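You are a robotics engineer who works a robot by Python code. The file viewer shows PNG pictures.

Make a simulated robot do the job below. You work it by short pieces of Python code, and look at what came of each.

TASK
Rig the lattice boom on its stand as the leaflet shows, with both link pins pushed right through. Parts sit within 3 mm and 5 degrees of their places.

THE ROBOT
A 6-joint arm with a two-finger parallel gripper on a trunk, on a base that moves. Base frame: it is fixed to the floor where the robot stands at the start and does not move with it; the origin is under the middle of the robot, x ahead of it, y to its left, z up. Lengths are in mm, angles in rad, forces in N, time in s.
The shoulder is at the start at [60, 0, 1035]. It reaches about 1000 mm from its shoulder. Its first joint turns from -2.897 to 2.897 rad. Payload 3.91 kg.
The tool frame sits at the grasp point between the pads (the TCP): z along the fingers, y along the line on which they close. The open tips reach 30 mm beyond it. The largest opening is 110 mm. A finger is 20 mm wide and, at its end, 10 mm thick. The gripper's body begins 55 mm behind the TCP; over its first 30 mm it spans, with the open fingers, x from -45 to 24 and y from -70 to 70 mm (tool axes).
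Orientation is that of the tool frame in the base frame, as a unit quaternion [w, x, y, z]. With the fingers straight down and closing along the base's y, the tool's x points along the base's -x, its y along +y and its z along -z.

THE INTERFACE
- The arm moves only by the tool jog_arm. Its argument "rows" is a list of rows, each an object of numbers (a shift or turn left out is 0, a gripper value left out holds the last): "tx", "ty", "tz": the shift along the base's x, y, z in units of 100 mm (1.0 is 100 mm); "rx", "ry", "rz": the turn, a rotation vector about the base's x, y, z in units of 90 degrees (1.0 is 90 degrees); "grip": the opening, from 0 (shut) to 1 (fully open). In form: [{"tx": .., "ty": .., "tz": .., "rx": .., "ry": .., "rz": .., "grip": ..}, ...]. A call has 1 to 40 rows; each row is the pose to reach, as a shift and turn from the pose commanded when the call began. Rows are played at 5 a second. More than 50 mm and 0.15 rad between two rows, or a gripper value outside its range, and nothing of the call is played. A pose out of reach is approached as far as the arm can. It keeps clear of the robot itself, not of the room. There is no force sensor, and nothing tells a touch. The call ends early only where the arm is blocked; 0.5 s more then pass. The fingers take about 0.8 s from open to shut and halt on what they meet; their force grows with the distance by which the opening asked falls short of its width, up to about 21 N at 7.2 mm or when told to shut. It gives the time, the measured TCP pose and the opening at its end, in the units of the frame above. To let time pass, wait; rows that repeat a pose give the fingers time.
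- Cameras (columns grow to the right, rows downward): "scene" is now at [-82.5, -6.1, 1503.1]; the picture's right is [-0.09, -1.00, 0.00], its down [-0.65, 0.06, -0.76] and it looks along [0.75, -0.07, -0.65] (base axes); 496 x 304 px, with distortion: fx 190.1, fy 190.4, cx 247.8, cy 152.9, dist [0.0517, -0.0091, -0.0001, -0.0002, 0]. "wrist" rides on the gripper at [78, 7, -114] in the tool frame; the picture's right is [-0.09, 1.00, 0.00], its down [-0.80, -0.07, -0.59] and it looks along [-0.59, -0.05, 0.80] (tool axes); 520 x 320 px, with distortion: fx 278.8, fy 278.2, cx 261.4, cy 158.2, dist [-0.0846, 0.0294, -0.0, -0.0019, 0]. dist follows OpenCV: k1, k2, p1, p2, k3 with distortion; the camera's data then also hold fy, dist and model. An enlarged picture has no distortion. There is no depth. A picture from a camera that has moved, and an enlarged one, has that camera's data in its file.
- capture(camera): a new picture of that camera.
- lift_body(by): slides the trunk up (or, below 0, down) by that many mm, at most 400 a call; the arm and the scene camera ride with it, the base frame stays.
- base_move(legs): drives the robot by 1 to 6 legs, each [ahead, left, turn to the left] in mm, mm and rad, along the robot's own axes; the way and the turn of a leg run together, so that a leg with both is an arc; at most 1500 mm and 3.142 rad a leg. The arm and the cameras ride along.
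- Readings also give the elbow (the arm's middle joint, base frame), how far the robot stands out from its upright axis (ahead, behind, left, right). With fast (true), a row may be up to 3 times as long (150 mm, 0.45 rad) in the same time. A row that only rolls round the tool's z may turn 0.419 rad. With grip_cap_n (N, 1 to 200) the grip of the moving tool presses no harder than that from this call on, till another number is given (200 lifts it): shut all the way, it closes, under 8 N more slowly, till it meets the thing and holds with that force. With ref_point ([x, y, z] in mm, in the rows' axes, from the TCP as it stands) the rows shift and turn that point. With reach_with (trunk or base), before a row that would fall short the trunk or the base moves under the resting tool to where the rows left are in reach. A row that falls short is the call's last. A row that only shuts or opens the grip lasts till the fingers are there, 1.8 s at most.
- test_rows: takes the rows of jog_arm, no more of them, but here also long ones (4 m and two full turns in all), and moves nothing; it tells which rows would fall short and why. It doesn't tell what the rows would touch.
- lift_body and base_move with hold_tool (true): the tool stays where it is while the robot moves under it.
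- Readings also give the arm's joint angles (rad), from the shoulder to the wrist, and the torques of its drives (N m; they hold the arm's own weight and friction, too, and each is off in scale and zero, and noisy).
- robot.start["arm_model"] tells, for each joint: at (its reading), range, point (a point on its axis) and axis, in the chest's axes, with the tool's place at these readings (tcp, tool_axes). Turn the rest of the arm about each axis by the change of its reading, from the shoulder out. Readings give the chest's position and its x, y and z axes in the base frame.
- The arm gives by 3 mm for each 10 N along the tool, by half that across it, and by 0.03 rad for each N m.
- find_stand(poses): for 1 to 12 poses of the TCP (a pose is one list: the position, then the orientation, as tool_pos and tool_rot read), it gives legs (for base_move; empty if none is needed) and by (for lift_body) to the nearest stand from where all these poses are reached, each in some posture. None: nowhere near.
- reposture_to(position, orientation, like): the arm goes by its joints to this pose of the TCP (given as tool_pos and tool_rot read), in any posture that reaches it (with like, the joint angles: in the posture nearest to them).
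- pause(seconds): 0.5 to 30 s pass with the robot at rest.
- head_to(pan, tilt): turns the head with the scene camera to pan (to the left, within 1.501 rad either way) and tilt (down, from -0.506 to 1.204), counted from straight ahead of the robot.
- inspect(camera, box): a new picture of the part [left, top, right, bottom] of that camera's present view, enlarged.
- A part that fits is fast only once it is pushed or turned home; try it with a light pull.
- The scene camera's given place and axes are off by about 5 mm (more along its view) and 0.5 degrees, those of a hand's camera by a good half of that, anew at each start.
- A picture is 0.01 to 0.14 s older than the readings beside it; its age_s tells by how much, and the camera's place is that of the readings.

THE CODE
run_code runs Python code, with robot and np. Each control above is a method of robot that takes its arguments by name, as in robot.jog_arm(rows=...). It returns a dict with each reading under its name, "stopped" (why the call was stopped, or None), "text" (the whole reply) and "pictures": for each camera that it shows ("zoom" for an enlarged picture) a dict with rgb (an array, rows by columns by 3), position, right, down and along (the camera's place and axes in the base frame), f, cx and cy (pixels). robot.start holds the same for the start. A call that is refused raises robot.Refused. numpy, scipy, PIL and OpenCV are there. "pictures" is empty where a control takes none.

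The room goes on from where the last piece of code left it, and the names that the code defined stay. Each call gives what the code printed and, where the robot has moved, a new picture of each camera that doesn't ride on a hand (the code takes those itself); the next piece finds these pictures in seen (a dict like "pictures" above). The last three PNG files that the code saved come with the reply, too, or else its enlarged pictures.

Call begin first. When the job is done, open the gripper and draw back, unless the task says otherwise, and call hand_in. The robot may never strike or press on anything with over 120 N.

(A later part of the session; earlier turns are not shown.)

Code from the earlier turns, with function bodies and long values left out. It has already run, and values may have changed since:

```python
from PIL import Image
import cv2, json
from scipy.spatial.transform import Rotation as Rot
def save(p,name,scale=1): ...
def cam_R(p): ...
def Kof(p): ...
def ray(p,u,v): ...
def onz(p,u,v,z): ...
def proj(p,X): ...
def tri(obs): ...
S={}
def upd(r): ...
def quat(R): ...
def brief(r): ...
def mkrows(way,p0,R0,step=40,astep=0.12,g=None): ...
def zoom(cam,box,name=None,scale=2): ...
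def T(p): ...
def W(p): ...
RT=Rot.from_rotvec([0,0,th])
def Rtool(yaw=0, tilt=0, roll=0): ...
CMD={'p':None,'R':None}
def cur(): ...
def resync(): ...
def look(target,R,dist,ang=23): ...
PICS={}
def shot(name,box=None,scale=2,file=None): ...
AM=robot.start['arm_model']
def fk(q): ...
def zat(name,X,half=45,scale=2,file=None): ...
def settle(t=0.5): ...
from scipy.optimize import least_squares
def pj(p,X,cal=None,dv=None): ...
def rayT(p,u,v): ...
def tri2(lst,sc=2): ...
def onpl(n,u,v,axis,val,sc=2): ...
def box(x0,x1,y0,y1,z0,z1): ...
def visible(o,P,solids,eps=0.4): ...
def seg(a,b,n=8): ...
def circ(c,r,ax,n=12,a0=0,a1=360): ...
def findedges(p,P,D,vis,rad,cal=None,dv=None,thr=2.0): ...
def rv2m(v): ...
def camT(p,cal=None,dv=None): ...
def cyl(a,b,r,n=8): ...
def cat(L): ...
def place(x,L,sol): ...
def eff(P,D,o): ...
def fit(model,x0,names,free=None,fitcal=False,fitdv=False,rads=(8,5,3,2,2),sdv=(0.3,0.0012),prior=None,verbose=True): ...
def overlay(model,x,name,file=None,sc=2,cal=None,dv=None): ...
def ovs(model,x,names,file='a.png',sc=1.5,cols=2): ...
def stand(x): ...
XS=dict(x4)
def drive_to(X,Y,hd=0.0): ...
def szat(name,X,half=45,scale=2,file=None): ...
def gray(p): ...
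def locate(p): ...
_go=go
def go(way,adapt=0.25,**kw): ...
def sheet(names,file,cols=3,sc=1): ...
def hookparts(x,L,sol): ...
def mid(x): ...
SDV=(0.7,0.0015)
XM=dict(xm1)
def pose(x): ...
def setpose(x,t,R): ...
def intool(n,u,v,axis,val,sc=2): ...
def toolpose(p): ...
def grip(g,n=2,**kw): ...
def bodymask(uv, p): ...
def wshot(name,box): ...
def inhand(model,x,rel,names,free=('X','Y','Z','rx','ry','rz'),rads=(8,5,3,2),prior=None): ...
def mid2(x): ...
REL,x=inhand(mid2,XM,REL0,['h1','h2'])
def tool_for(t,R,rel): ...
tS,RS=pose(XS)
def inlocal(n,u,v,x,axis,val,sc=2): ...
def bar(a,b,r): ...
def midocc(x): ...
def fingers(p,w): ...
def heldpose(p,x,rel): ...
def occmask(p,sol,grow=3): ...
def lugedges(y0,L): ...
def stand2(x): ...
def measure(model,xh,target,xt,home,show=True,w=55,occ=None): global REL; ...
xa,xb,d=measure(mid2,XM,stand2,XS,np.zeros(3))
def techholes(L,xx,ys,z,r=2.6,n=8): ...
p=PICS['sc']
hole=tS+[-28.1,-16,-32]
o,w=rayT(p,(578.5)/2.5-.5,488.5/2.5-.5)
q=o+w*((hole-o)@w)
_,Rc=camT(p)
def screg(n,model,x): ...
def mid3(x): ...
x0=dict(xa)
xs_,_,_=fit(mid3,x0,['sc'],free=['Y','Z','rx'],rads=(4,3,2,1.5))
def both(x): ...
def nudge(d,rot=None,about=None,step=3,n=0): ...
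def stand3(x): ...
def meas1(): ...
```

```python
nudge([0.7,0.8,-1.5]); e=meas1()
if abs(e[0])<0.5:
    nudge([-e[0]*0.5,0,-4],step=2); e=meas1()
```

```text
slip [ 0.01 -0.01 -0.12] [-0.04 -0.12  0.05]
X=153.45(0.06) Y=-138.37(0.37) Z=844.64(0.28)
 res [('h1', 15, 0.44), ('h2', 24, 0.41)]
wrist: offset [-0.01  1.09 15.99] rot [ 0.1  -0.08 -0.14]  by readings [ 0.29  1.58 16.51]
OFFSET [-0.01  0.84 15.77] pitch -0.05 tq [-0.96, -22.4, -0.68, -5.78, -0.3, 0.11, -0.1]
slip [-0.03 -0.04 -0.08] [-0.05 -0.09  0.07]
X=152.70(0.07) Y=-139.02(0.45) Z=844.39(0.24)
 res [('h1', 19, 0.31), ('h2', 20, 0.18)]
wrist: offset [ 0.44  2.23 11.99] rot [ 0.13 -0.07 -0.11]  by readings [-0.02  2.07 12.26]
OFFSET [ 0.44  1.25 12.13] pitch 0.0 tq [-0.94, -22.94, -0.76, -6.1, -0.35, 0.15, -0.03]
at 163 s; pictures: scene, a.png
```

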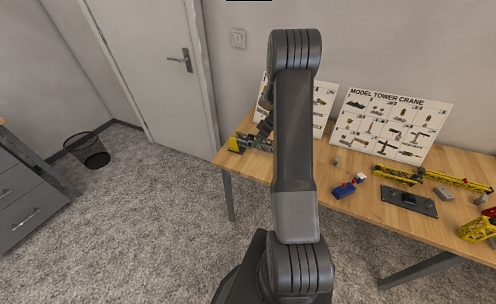

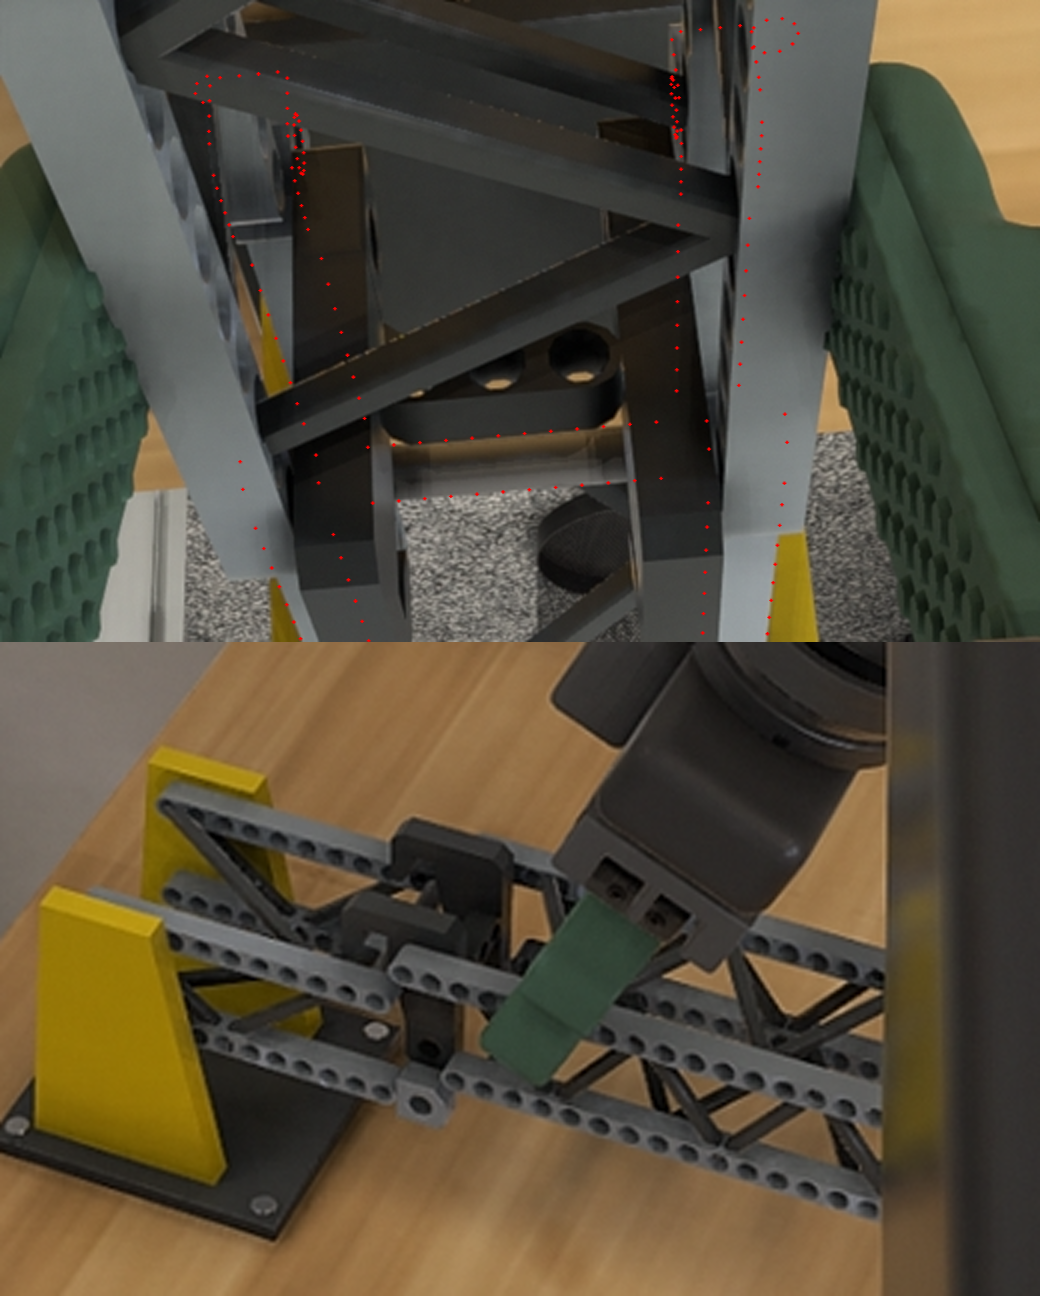

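```python
nudge([-0.25,-1.4,-2],step=2); nudge([0,0,-4],step=2); e=meas1()
```

```text
slip [-0.04 -0.03 -0.09] [-0.04 -0.1   0.06]
X=153.91(0.07) Y=-139.72(0.43) Z=844.62(0.23)
 res [('h1', 27, 0.23), ('h2', 25, 0.21)]
wrist: offset [0.56 0.37 6.56] rot [ 0.07 -0.   -0.06]  by readings [ 1.33 -0.5   7.06]
OFFSET [ 0.56 -0.21  6.44] pitch -0.03 tq [-0.94, -23.31, -0.67, -6.01, -0.3, -0.01, -0.1]
at 166 s; pictures: scene, a.png
```

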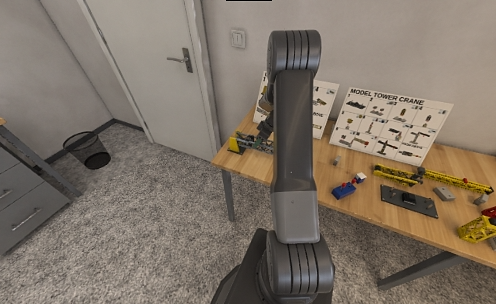

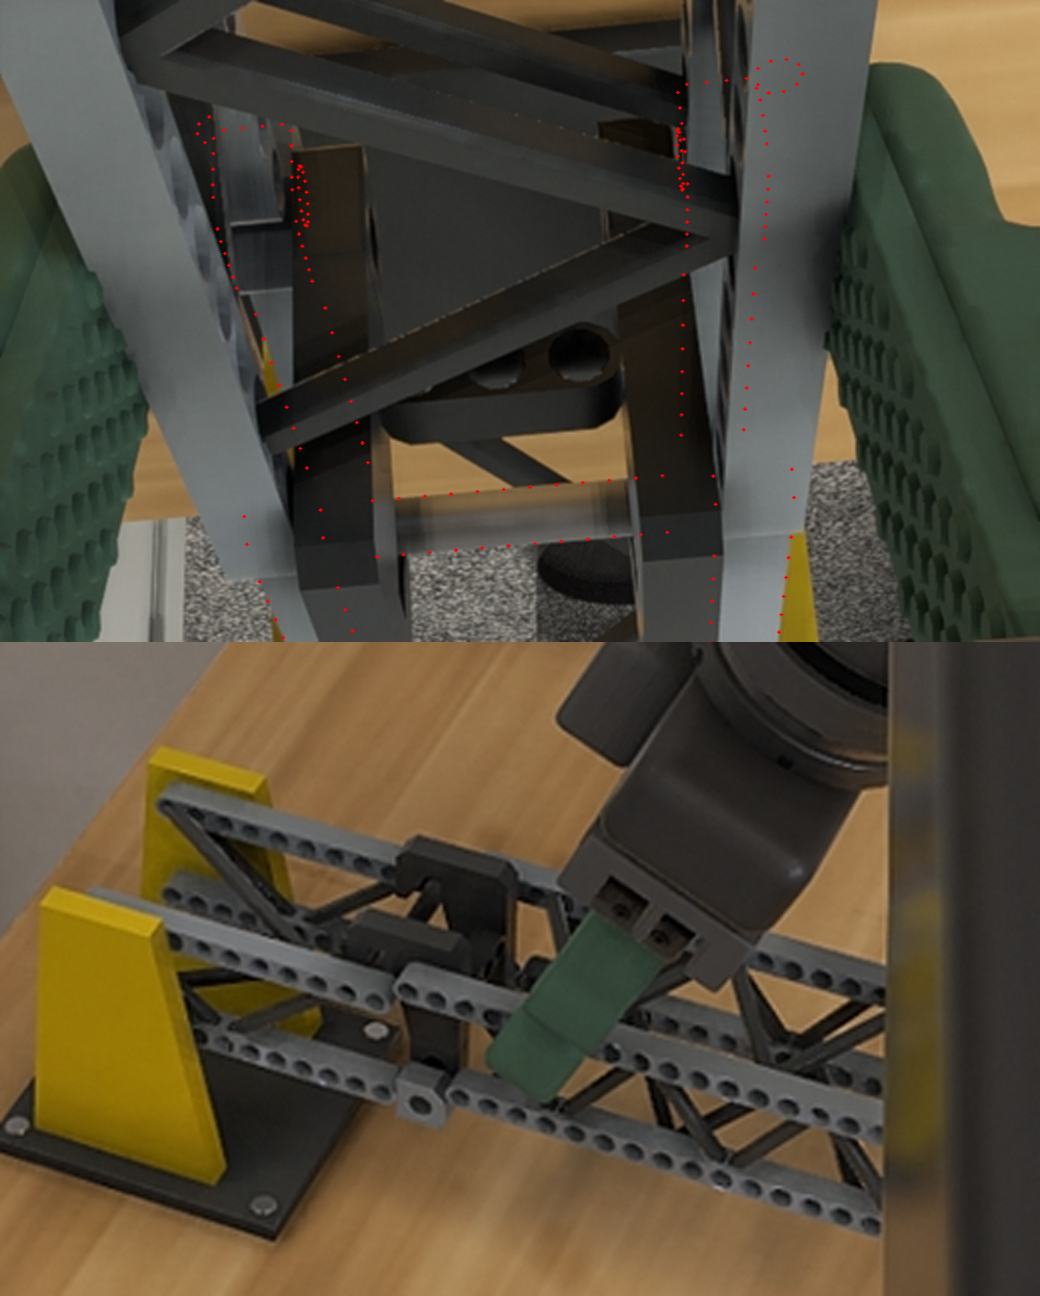

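```python
nudge([-0.4,0.1,-3.5],step=2); e=meas1()
nudge([0,0,-min(e[2]+0.2,3.6)],step=1.5); e=meas1()
```

```text
slip [-0.01 -0.03 -0.16] [-0.07 -0.14  0.07]
X=151.40(0.08) Y=-139.48(0.53) Z=844.28(0.27)
 res [('h1', 25, 0.28), ('h2', 22, 0.28)]
wrist: offset [-0.49  0.87  2.67] rot [ 0.03  0.05 -0.08]  by readings [-2.24  0.25  2.83]
OFFSET [-0.49 -0.31  2.79] pitch 0.01 tq [-1.08, -23.66, -0.94, -6.18, -0.33, 0.11, -0.02]
slip [ 0.   -0.04 -0.15] [-0.08 -0.14  0.08]
X=151.64(0.09) Y=-139.60(0.53) Z=844.15(0.27)
 res [('h1', 22, 0.26), ('h2', 22, 0.31)]
wrist: offset [-0.15  0.74  0.07] rot [ 0.23 -0.02 -0.05]  by readings [-1.66  0.    0.1 ]
OFFSET [-0.15 -0.57  0.4 ] pitch 0.17 tq [1.95, -22.36, -0.46, -4.68, -0.95, 0.28, -0.09]
at 169 s; pictures: scene, a.png
```

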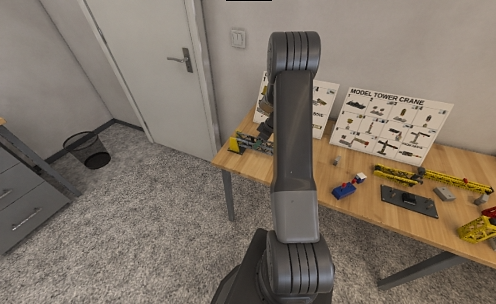

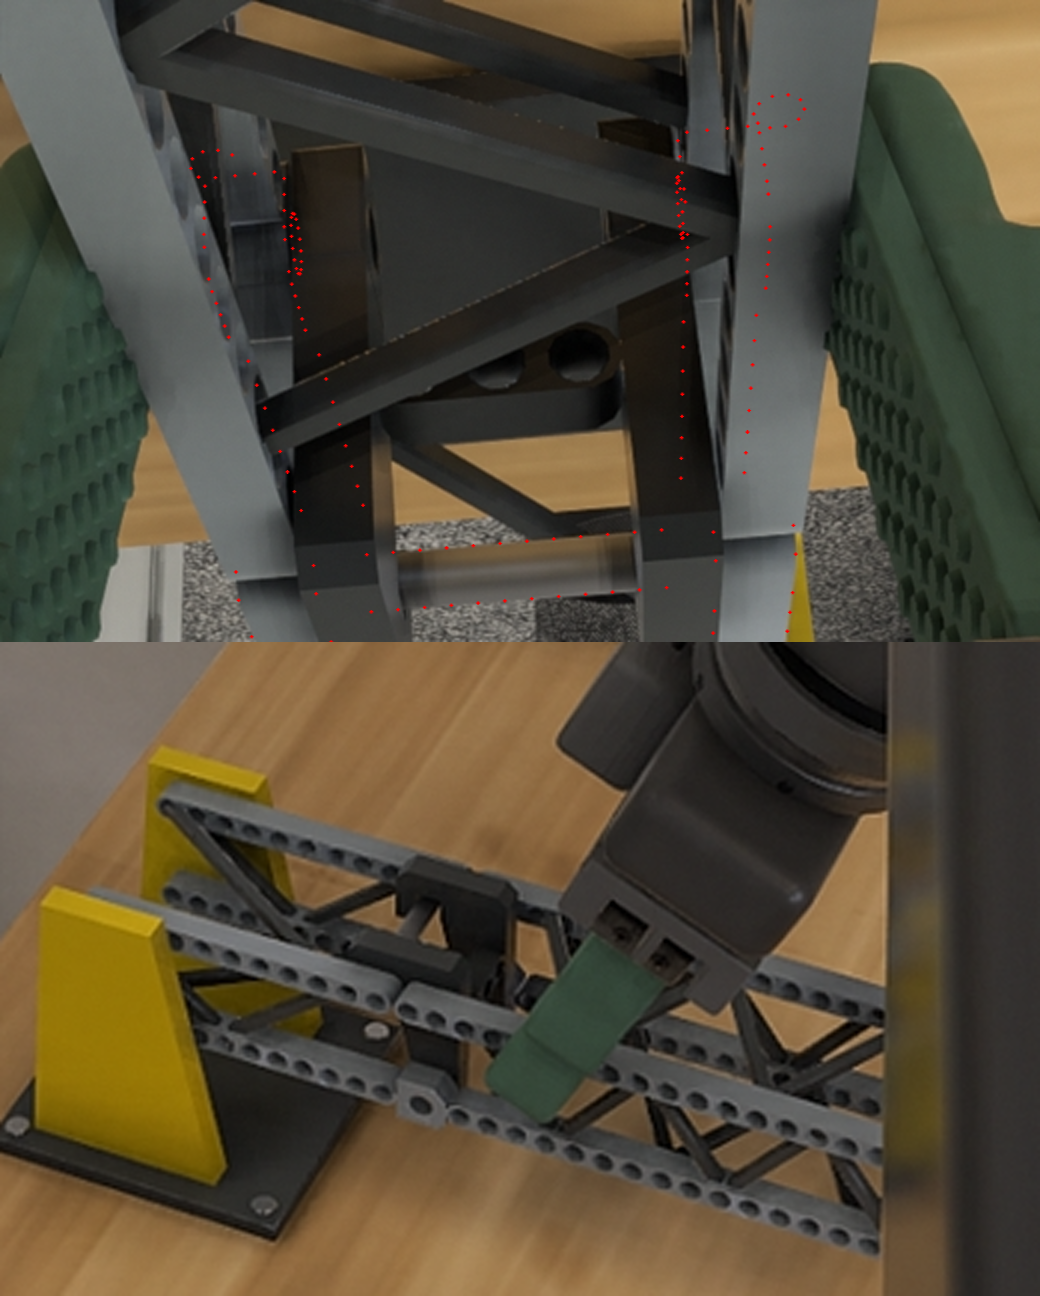

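```python
grip(0.55); grip(0.75)
p=T(CMD['p']);R=RT.inv()*CMD['R']
go([(p-R.apply([0,0,45]),R),(p+[0,-30,110],R)],step=15)
szat('sc',tS+[0,-60,-10],45,file='b.png',scale=2.5);
go(look(tS+[0,-60,-15],Rtool(0,30),300)); zat('n1',tS+[0,-80,-15],130,file='a.png')
```

```text
width 60.9 None
width 82.8 None
at [ 151.6 -229.7  970. ] err [-0.8 -2.7 -0.5] [ 0.08  0.06 -0.11] w 82.8 stop None q [-0.438, 0.717, 0.0, 1.328, 0.492, 0.977, -1.414]
at [  37.9 -192.7  951.2] err [-0.4  1.2  1.4] [-0.24 -0.19 -0.11] w 82.8 stop None q [-0.873, 0.579, 0.0, 1.962, -1.061, 0.447, 1.78]
at 178 s; pictures: scene, b.png, a.png
```

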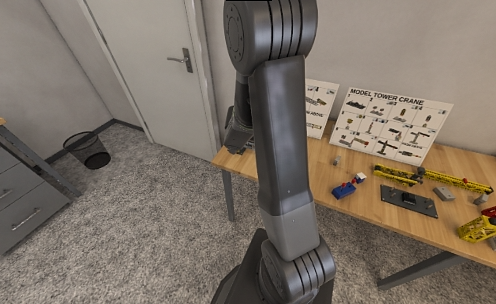

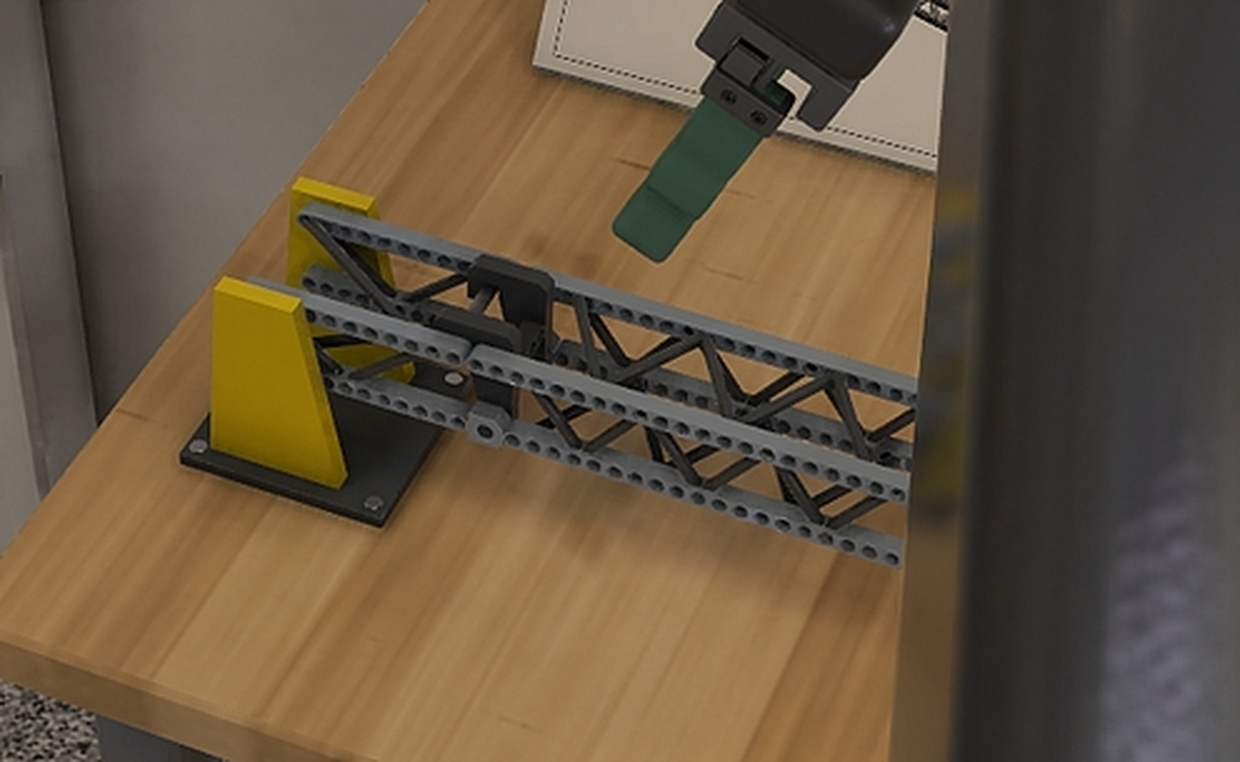

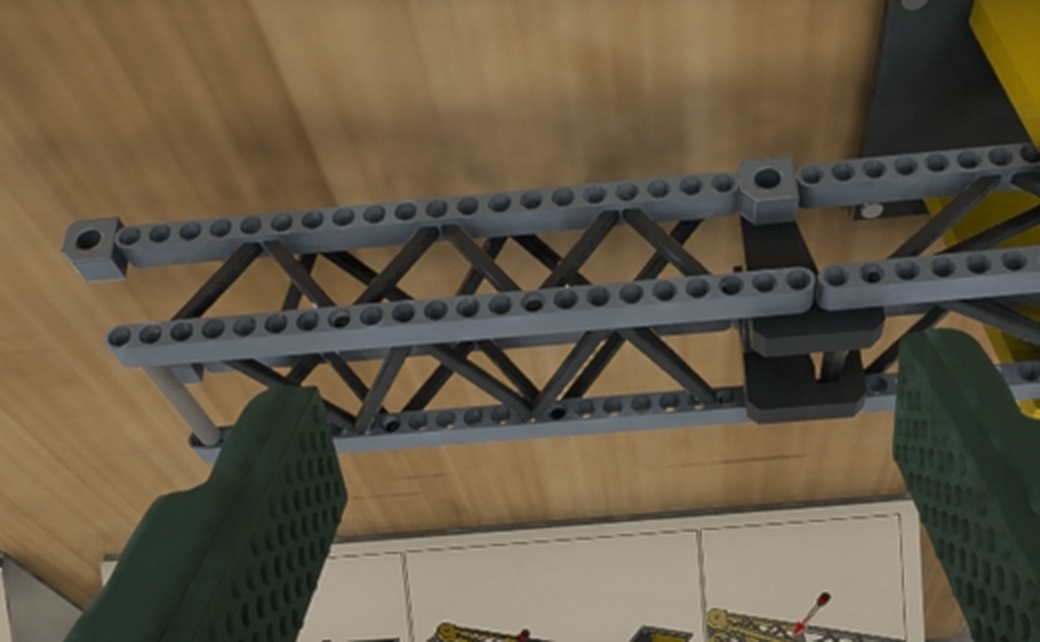

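```python
grip(1.0)
ns=[]
for i,(c,y,t,dd) in enumerate([([0,-80,-15],0,30,330),([0,-80,-15],0,0,340),([0,-80,-15],0,-20,340),([0,-80,-15],50,20,340)]):
    go(look(tS+c,Rtool(y,t),dd),quiet=True); n='n%d'%i; p=zat(n,tS+c,135,scale=0); p['mask']=occmask(p,fingers(p,110)); ns.append(n)
def join(*ms): return np.concatenate([m[0] for m in ms]),np.concatenate([m[1] for m in ms]),sum([m[2] for m in ms],[])
XMS=setpose(XM,tS,RS)
f=lambda x: join(stand2(XS),mid2(x))
XMS,_,dvs=fit(f,XMS,ns,free=['X','Y','Z','rx','ry','rz'],fitdv=True,sdv=SDV,rads=(5,3,2,2))
for n,dv in zip(ns,dvs): PICS[n]['dv']=dv
tm,Rm=pose(XMS); print('hole offset',tm+Rm.apply([-20,-16,-32])-tS-[-20,-16,-32],'far bar',tm+Rm.apply([0,-176,0]))
ovs(f,XMS,ns,'a.png')
go(look([90,-620,800],Rtool(0,0),330)); shot('w',None,2,'b.png');
```

```text
width 109.8 None
X=152.93(0.09) Y=-139.12(0.11) Z=844.43(0.14) rx=0.35(0.09) ry=-0.15(0.11) rz=0.05(0.06)
 res [('n0', 340, 0.25), ('n1', 384, 0.24), ('n2', 389, 0.33), ('n3', 443, 0.2)]
 dv [0.28 0.13 0.46 0.69]
hole offset [-0.115 -0.081  0.164] far bar [ 153.101 -315.117  843.35 ]
at [  37.6 -615.2  990.1] err [-1.6 -1.4  0.6] [ 0.36  0.02 -0.14] w 109.8 stop None q [0.159, 0.464, 0.0, 1.712, 0.007, 0.969, -0.192]
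at 190 s; pictures: scene, a.png, b.png
```

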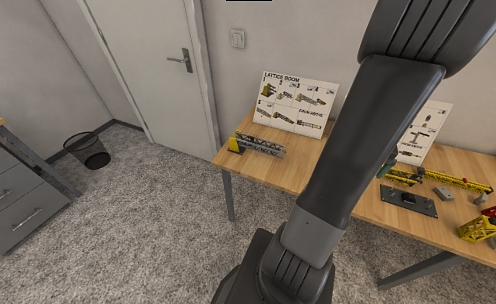

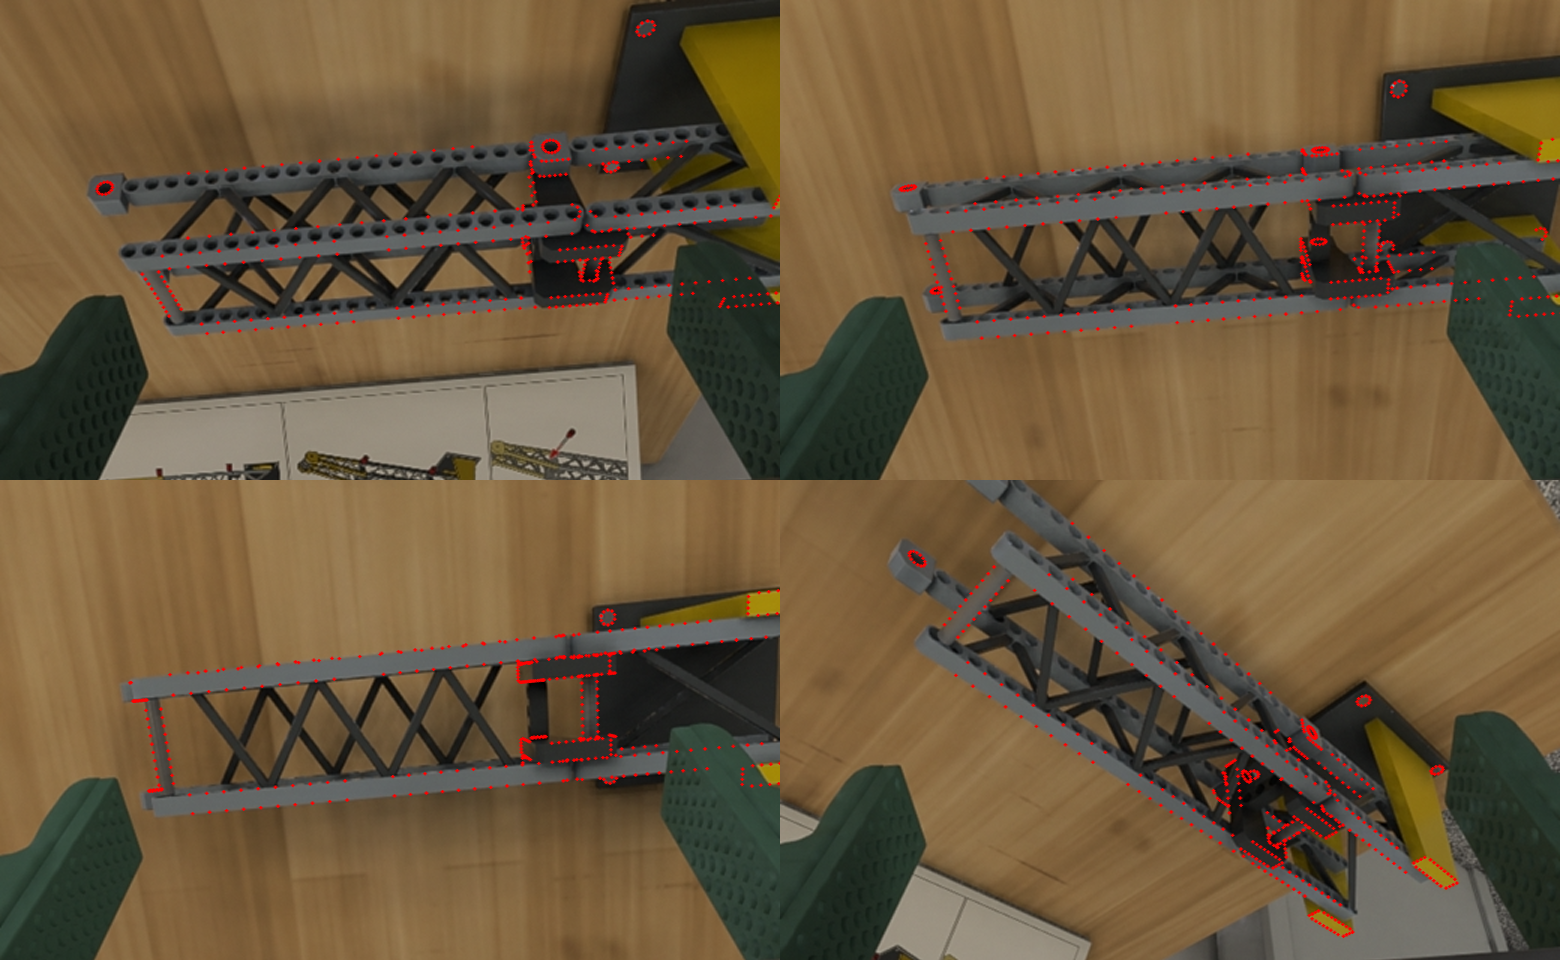

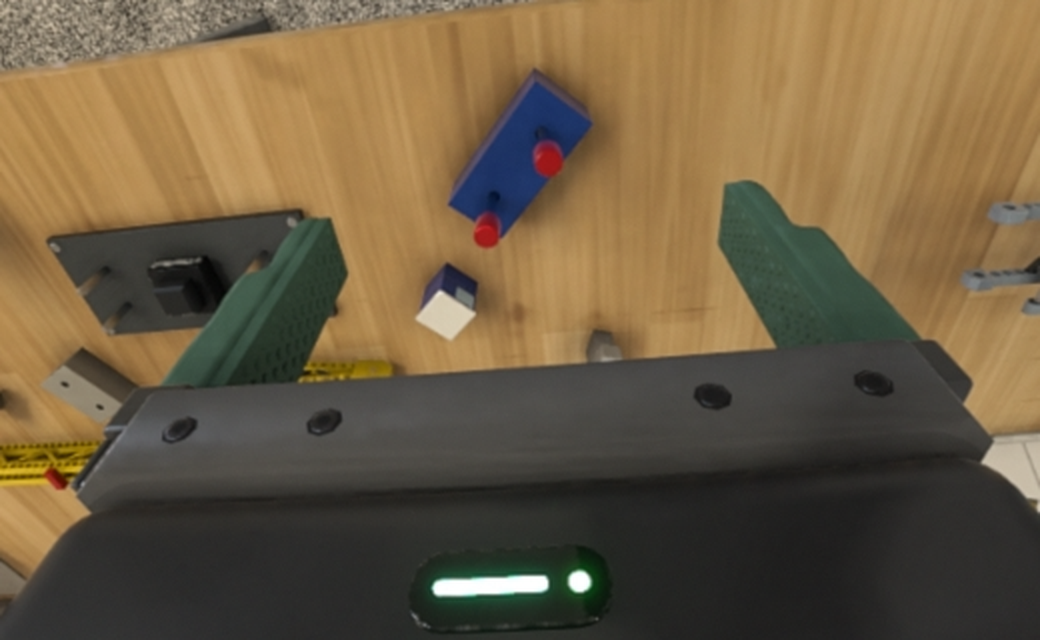

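```python
print(onpl('w',548,160,2,845),onpl('w',486,235,2,845),onpl('w',541,133,2,787),onpl('w',494,198,2,787))
Cp=[100,-630,815]
ns=[]
for i,(y,t,dd) in enumerate([(0,0,290),(15,35,280),(60,30,280),(-60,25,280)]):
    go(look(Cp,Rtool(y,t),dd)); n='p%d'%i; p=zat(n,Cp,80,scale=0); ns.append(n)
sheet(ns,'a.png',2,1.5)
```

```text
[  60.08 -605.49  845.  ] [  97.61 -640.82  845.  ] [  65.36 -607.86  787.  ] [ 102.87 -639.9   787.  ]
at [  63.  -626.8  966.4] err [-1.8 -1.4 -1.3] [0.   0.   0.07] w 109.8 stop None q [0.173, 0.555, 0.0, 1.655, 0.002, 0.93, -0.206]
at [  -5.8 -655.4  914.6] err [-0.4 -1.5 -0. ] [ 0.16 -0.07  0.03] w 109.8 stop None q [0.6, 0.534, 0.0, 1.93, 1.094, 0.531, -1.827]
at [  45.9 -712.8  922.9] err [-1.   0.8 -0.7] [ 0.12  0.05 -0.22] w 109.8 stop None q [0.606, 0.724, 0.0, 1.508, 0.606, 1.061, -2.025]
would fall short: row 12, 13, 14 (row 12: the arm can't take that pose from this posture; short by 10.0 mm and 0.14 rad; another posture of the arm reaches the last pose; with reach_with the robot looks for a place from which the rows are in reach)
Traceback (most recent call last):
  File "code45", line 6, in <module>
    go(look(Cp,Rtool(y,t),dd)); n='p%d'%i; p=zat(n,Cp,80,scale=0); ns.append(n)
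    ~~^^^^^^^^^^^^^^^^^^^^^^^^
  File "code27", line 5, in go
    r=_go(way,**kw)
  File "code11", line 19, in go
    if 'every row is in reach' not in t: print(t); raise RuntimeError('reach')
                                                   ^^^^^^^^^^^^^^^^^^^^^^^^^^^
RuntimeError: reach
at 197 s; pictures: scene, 404_zoom.png, 409_zoom.png, 414_zoom.png
```

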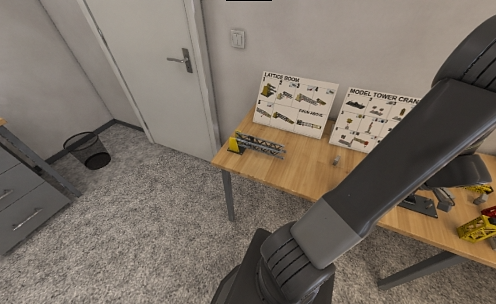

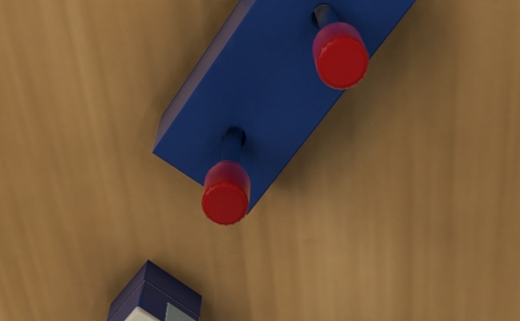

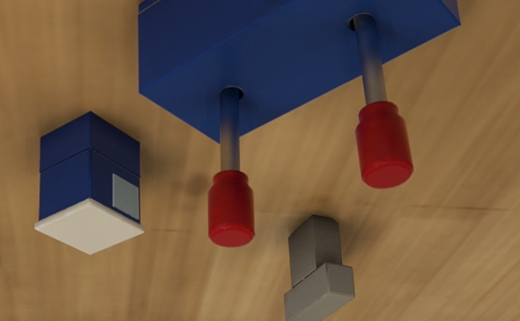

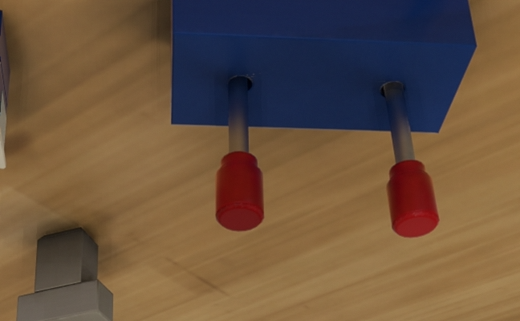

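```python
t1=tri2([('p0',341,63),('p1',386,174),('p2',415,224)],1); t2=tri2([('p0',225,204),('p1',231,236),('p2',240,218)],1)
b1=tri2([('p0',323,14),('p1',362,21),('p2',392,89)],1); b2=tri2([('p0',235,135),('p1',231,93),('p2',240,82)],1)
print(t1,t2,b1,b2,sep='\n')
print('neck',tri2([('p1',378,112),('p2',406,168)],1),tri2([('p1',231,179),('p2',239,160)],1))
def pin(x,full=False):
    # origin: centre of the head's end face; the pin runs along -z
    L=[cyl([0,0,-1.5],[0,0,-x['hl']+1],x['r'],8),circ([0,0,0],x['rt'],2,14),cyl([0,0,-x['nl']-3],[0,0,-x['sl']],x['rs'],12),circ([0,0,-x['nl']],x['rn'],2,14),circ([0,0,-x['hl']],x['r'],2,14)]
    a=np.radians(np.arange(0,360,30)); ring=lambda r,z:np.c_[r*np.cos(a),r*np.sin(a),np.full(12,z)]
    sol=[np.r_[ring(x['rt'],0),ring(x['r'],-1),ring(x['r'],-x['hl'])],np.r_[ring(x['rn'],-x['hl']),ring(x['rn'],-x['nl'])]]
    return place(x,L,sol)
XP=[]
for tp,bp in ((t1,b1),(t2,b2)):
    x=dict(X=tp[0][0],Y=tp[0][1],Z=tp[0][2],rx=0,ry=0,rz=0,r=6.5,rt=5.5,hl=17,nl=22,rn=5,rs=2.75,sl=tp[0][2]-bp[0][2]-1)
    x,_,dvs=fit(pin,x,ns,free=['X','Y','Z','rx','ry','r','rt','hl','nl','rn','rs'],fitdv=True,sdv=SDV,rads=(6,4,3,2)); XP.append(x)
    for n,dv in zip(ns,dvs): PICS[n]['dv']=dv
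ovs(lambda x:join(pin(XP[0]),pin(XP[1])),None,ns,'a.png',sc=2)
```

```text
(array([  64.57, -605.84,  842.15]), [[1.5, -1.1], [-1.2, 1.3], [-0.2, -0.8]])
(array([ 102.24, -641.5 ,  842.31]), [[1.5, -1.2], [-0.9, 1.7], [-0.4, -1.2]])
(array([  64.77, -607.68,  792.81]), [[1.4, 0.1], [-1.6, 1.0], [0.9, -0.9]])
(array([ 101.02, -639.48,  792.55]), [[1.0, -0.3], [-1.3, 0.3], [0.2, -0.0]])
neck (array([  65.04, -605.5 ,  822.11]), [[-0.1, -0.3], [-0.0, 0.3]]) (array([ 102.29, -640.38,  822.17]), [[-0.3, -0.7], [-0.0, 0.8]])
X=64.59(0.64) Y=-605.61(0.58) Z=842.29(0.77) rx=-1.42(0.20) ry=-0.43(0.26) r=6.79(0.06) rt=6.84(0.08) hl=18.08(0.20) nl=21.68(0.33) rn=4.60(0.19) rs=2.96(0.04)
 res [('p0', 44, 0.56), ('p1', 59, 0.21), ('p2', 61, 0.18)]
 dv [0.45 0.31 0.15]
X=102.27(0.74) Y=-641.59(0.51) Z=842.21(0.77) rx=1.59(0.17) ry=0.80(0.28) r=6.79(0.06) rt=6.77(0.09) hl=18.05(0.22) nl=19.27(0.34) rn=5.26(0.31) rs=2.98(0.05)
 res [('p0', 45, 0.46), ('p1', 66, 0.2), ('p2', 66, 0.19)]
 dv [0.48 0.31 0.18]
at 197 s; pictures: none, as the robot has not moved
```

View /workdir/runs/start0/a.png

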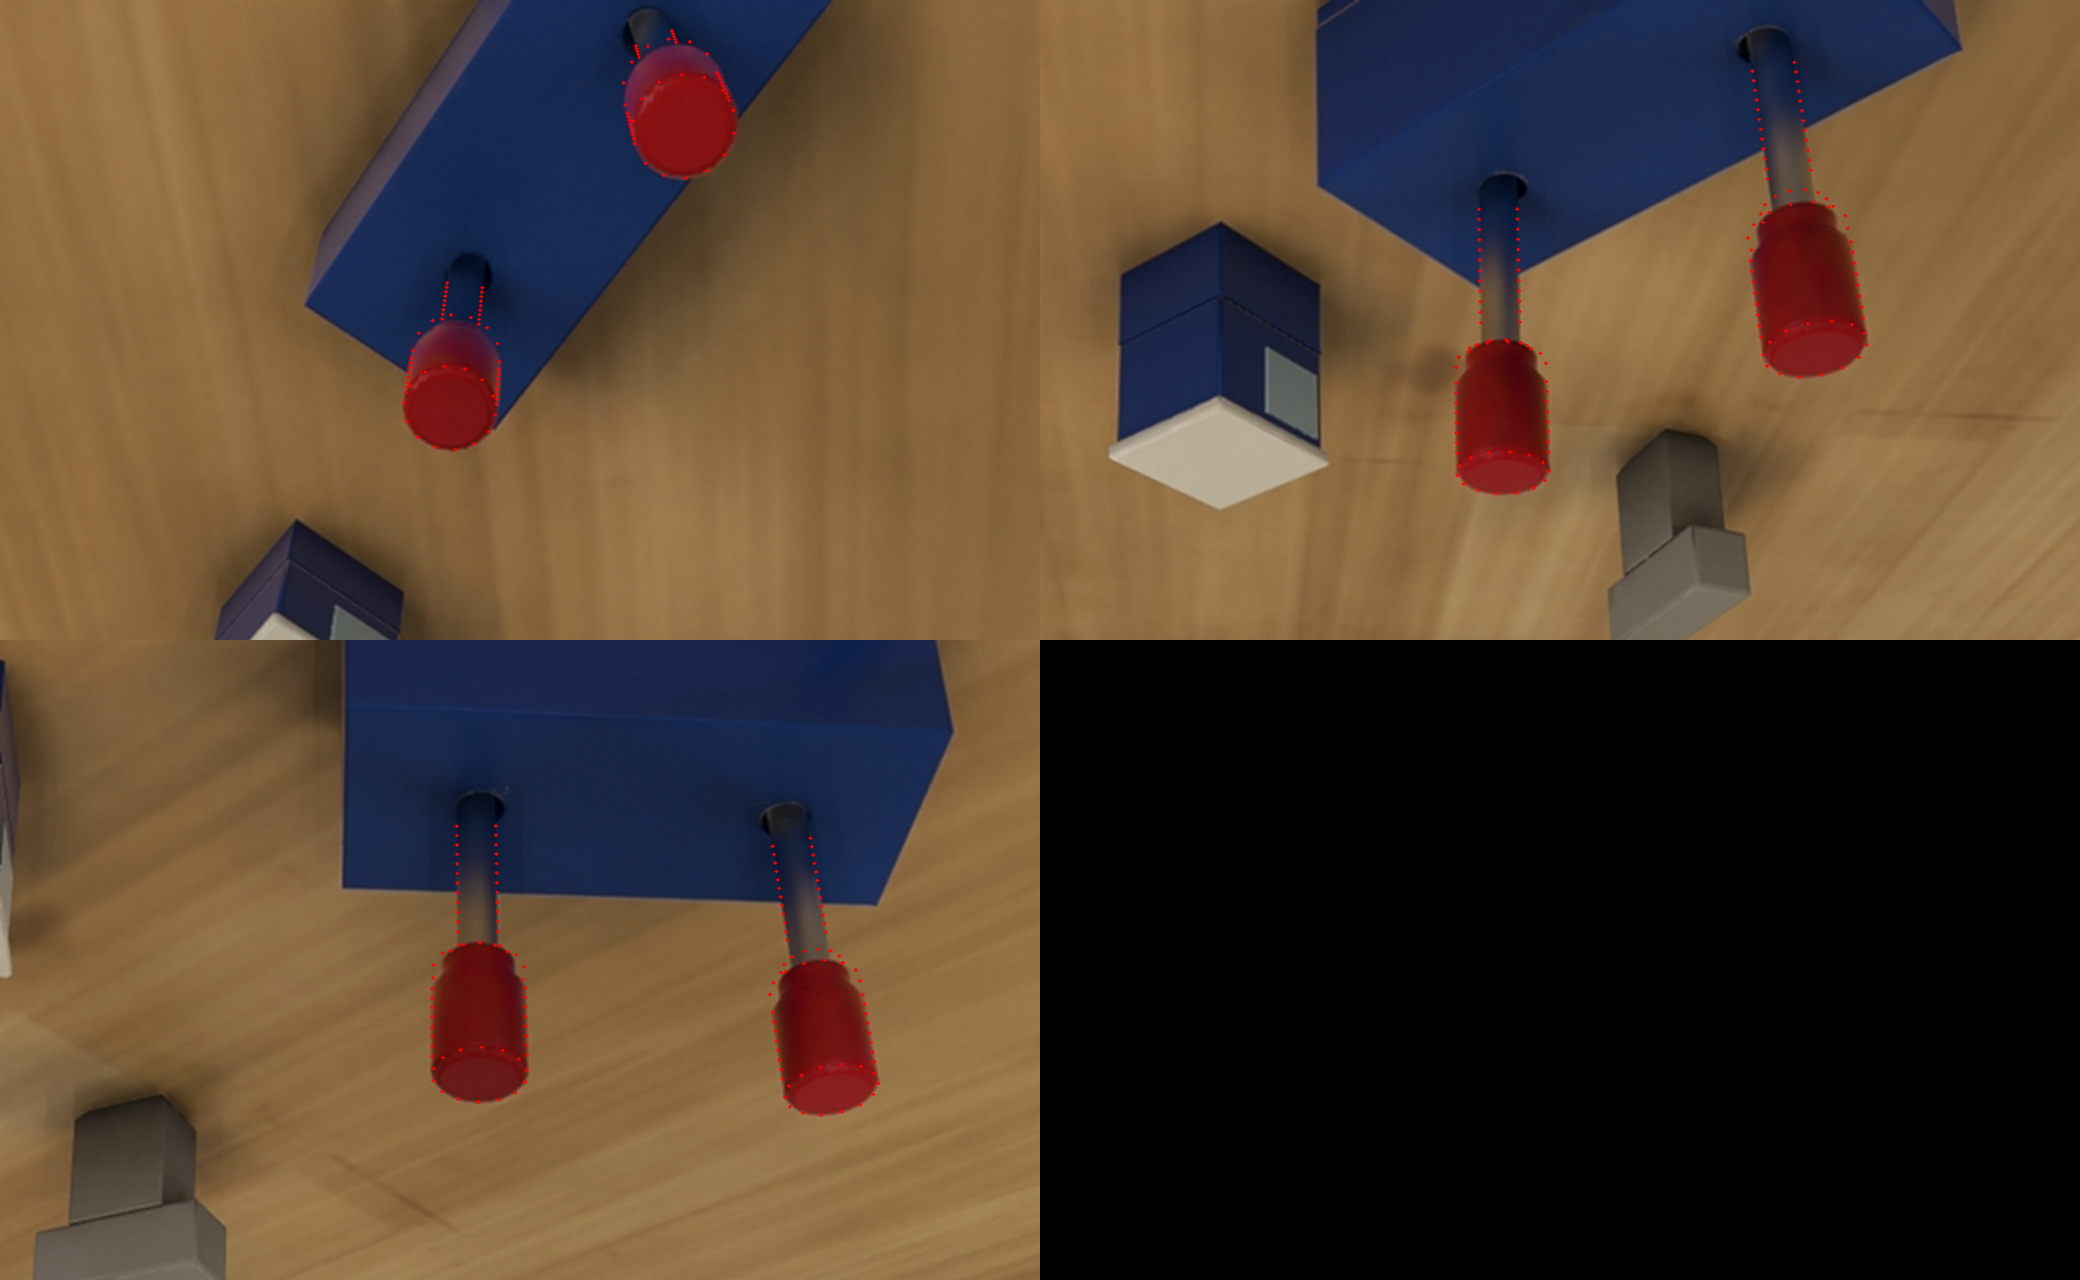

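```python
def chest():
    r=S['r']; return T(r['chest position']),RT.inv()*Rot.from_matrix(np.array(r['chest axes']).T)
IDX=[0,1,3,4,5,6]; RNG=np.array(AM['range'])
def ik(p,R,q0,ch=None):
    c,Rc=ch or chest(); pl=Rc.inv().apply(np.array(p)-c); Rl=Rc.inv()*R
    def f(z):
        q=np.zeros(7);q[IDX]=z; a,b,_=fk(q); return np.r_[(a-pl)/300,(b*Rl.inv()).as_rotvec()]
    so=least_squares(f,np.array(q0)[IDX],method='lm'); q=np.zeros(7);q[IDX]=so.x; return q,np.linalg.norm(so.fun)
def iktrace(way,q0=None,ch=None,start=None,n=8):
    q=np.array(q0 if q0 is not None else S['r']['joint angles']); pp,RR=start or cur()
    for p,R in way:
        p=np.array(p,float); dv=(R*RR.inv()).as_rotvec(); mx=0; m6=9
        for i in range(1,n+1):
            q2,e=ik(pp+(p-pp)*i/n,Rot.from_rotvec(dv*i/n)*RR,q,ch); mx=max(mx,np.abs(q2-q).max()); q=q2; m6=min(m6,abs(q[5]))
        print(p.round(),q[IDX].round(2),'err %.3f maxstep %.2f min|j6| %.2f'%(e,mx,m6),'LIMIT' if ((q<RNG[:,0]-1e-6)|(q>RNG[:,1]+1e-6)).any() else ''); pp,RR=p,R
    return q
a=27
for Yh in (-155,-331):
    iktrace([([64,-610,860],Rtool(60,a)),([64,-610,960],Rtool(60,a)),([40,-450,980],Rtool(120,0)),([30,Yh,950],Rtool(180,-20)),([10,Yh,850],Rtool(180,a-90)),([90,Yh,820],Rtool(180,a-90))]);print()
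```

```text
[  64. -610.  860.] [ 0.37  0.78  1.66  0.7   0.77 -1.98] err 0.000 maxstep 0.04 min|j6| 0.77 
[  64. -610.  960.] [ 0.36  0.57  1.64  0.58  0.96 -1.79] err 0.000 maxstep 0.03 min|j6| 0.79 
[  40. -450.  980.] [-0.26  0.44  1.79 -0.    0.91 -1.87] err 0.000 maxstep 0.08 min|j6| 0.90 
[  30. -155.  950.] [-0.95  0.62  1.75 -0.5   0.61 -1.84] err 0.000 maxstep 0.11 min|j6| 0.61 
[  10. -155.  850.] [-0.98  1.03  2.06 -2.17  1.07 -0.06] err 0.000 maxstep 0.38 min|j6| 0.46 
[  90. -155.  820.] [-0.81  1.12  1.89 -2.31  1.   -0.12] err 0.000 maxstep 0.02 min|j6| 1.00 

[  64. -610.  860.] [ 0.37  0.78  1.66  0.7   0.77 -1.98] err 0.000 maxstep 0.04 min|j6| 0.77 
[  64. -610.  960.] [ 0.36  0.57  1.64  0.58  0.96 -1.79] err 0.000 maxstep 0.03 min|j6| 0.79 
[  40. -450.  980.] [-0.26  0.44  1.79 -0.    0.91 -1.87] err 0.000 maxstep 0.08 min|j6| 0.90 
[  30. -331.  950.] [-0.62  0.46  2.06 -0.54  0.38 -2.08] err 0.000 maxstep 0.12 min|j6| 0.38 
[  10. -331.  850.] [-0.43  1.09  2.35 -2.78  1.38  0.12] err 0.000 maxstep 0.91 min|j6| 0.22 
[  90. -331.  820.] [-0.32  1.12  2.13 -2.87  1.21  0.03] err 0.000 maxstep 0.03 min|j6| 1.21 LIMIT
at 197 s; pictures: none, as the robot has not moved
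```

```python
a=27; HT=np.array([-2,0,16.2])
def pingrasp(x,yaw):
    t,R=pose(x); Rg=R*Rtool(yaw,a); return t-Rg.apply(HT),Rg
for x in XP: x.update(rt=6.3,hl=14.5,nl=20,rn=5.2,r=6.8,rs=2.97)
pg,Rg=pingrasp(XP[0],60); zg=Rg.apply([0,0,1]); print(pg)
go([(pg-zg*40+[0,0,20],Rg)],g=0.3)
go([(pg-zg*25,Rg)],step=15)
p=zat('p3',pose(XP[0])[0]+[0,0,-25],70,scale=0); p['mask']=occmask(p,fingers(p,33))
x,_,_=fit(pin,XP[0],['p3'],free=['X','Y','Z'],rads=(8,5,3,2),prior=dict(X=.7,Y=.7,Z=.7))
t,R=toolpose(p); print('pin head in tool',R.inv().apply(pose(x)[0]-t))
overlay(pin,x,'p3','a.png');
```

```text
[  59.914 -613.189  855.969]
at [  51.1 -625.2  909.3] err [ 0.5  2.8 -2.6] [-0.05 -0.08 -0.06] w 32.7 stop None q [0.407, 0.656, 0.0, 1.681, 0.621, 0.845, -1.92]
at [  54.9 -619.7  876.6] err [ 0.9  2.7 -1.8] [ 0.1  -0.06 -0.04] w 32.7 stop None q [0.396, 0.73, 0.0, 1.681, 0.665, 0.784, -1.972]
X=64.21(0.28) Y=-604.56(0.42) Z=841.39(0.41)
 res [('p3', 61, 0.33)]
pin head in tool [-1.953 -0.433 39.081]
at 200 s; pictures: scene, a.png
```

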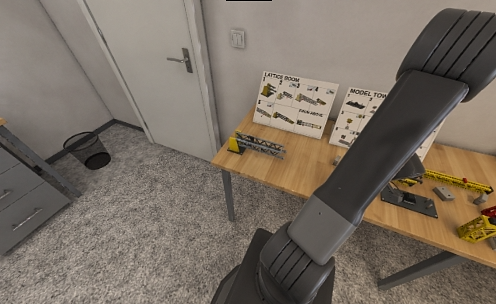

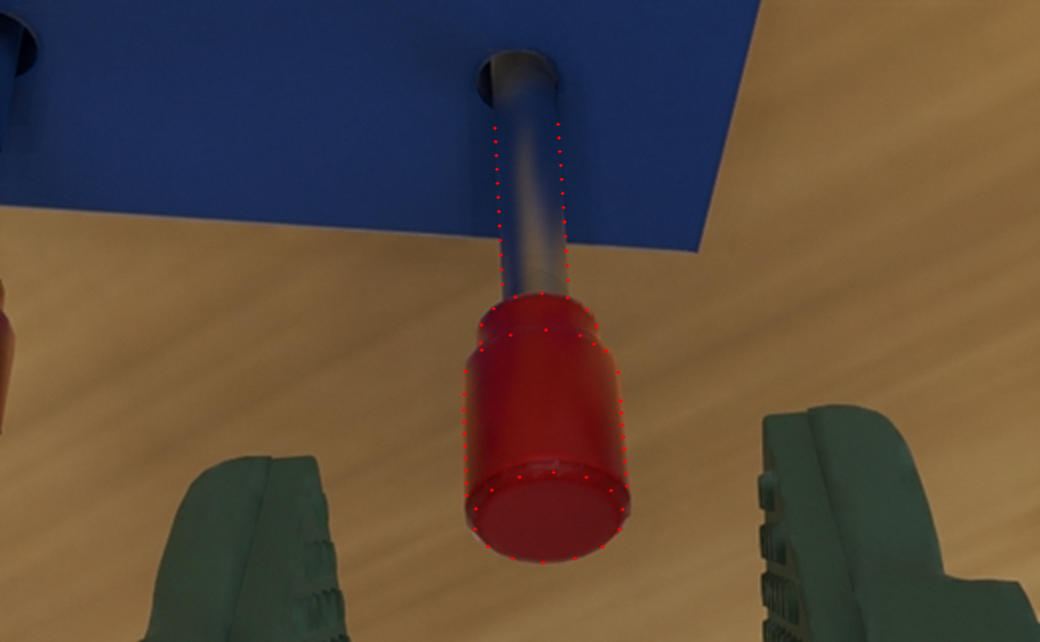

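```python
print(intool('p3',315,457,2,30),intool('p3',763,416,2,30))
def pinrel(name,xw,w,free=('X','Y','Z'),rads=(8,5,3,2),box=None):
    p=zat(name,pose(xw)[0]+[0,0,-25],70,scale=0); p['mask']=occmask(p,fingers(p,w),1)
    x,_,_=fit(pin,xw,[name],free=list(free),rads=rads,prior=dict(X=.7,Y=.7,Z=.7,rx=.5,ry=.5))
    t,R=toolpose(p); return R.inv().apply(pose(x)[0]-t),x
nudge(Rg.apply([0,-0.4,22.9]),step=8)
h,x=pinrel('p3',XP[0],33); print(h)
if np.abs(h-HT).max()>0.8:
    nudge(Rg.apply((h-HT)*0.8)); h,x=pinrel('p3',XP[0],33); print(h)
overlay(pin,x,'p3','a.png');
```

```text
[  9.56 -17.53  30.  ] [ 9.65 17.1  30.  ]
X=64.74(0.23) Y=-605.39(0.36) Z=841.55(0.31)
 res [('p3', 64, 0.34)]
[-2.541  0.636 17.435]
X=65.18(0.23) Y=-604.56(0.35) Z=842.09(0.31)
 res [('p3', 64, 0.4)]
[-1.78  -0.007 16.133]
at 202 s; pictures: scene, a.png
```

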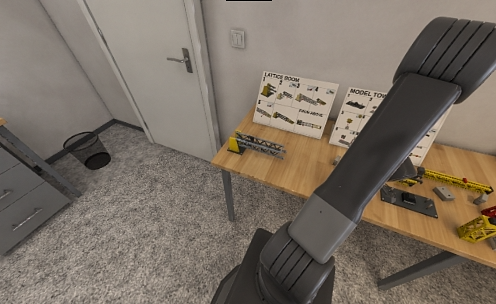

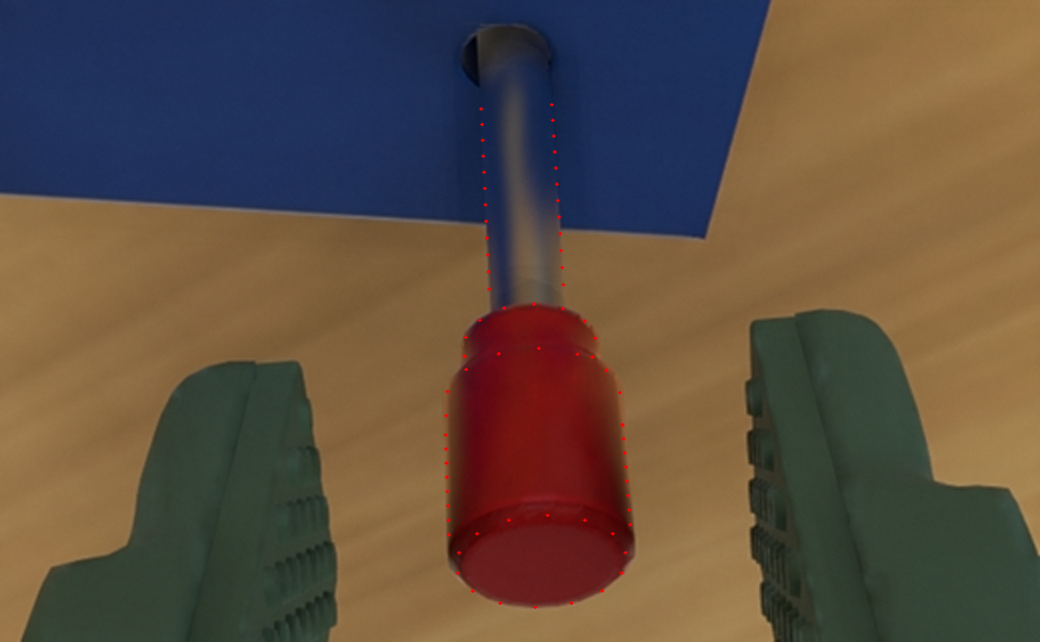

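```python
grip(0.17); grip(0.0)
h,x=pinrel('p3',XP[0],13,free=('X','Y','Z','rx','ry')); print(h)
up=pose(XP[0])[1].apply([0,0,1])
nudge(up*12,step=3); shot('w',[200,0,320,140],2,'b.png')
nudge(up*48,step=6)
wshot('q1',[180,0,340,140]); save(PICS['q1'],'a.png',2)
print(S['r']['gripper_width'])
```

```text
width 18.7 None
width 12.6 None
X=64.07(0.37) Y=-606.16(0.60) Z=842.96(0.45) rx=0.66(0.94) ry=-1.40(0.64)
 res [('p3', 41, 0.41)]
[-1.004 -0.112 15.603]
12.6
at 210 s; pictures: scene, b.png, a.png
```

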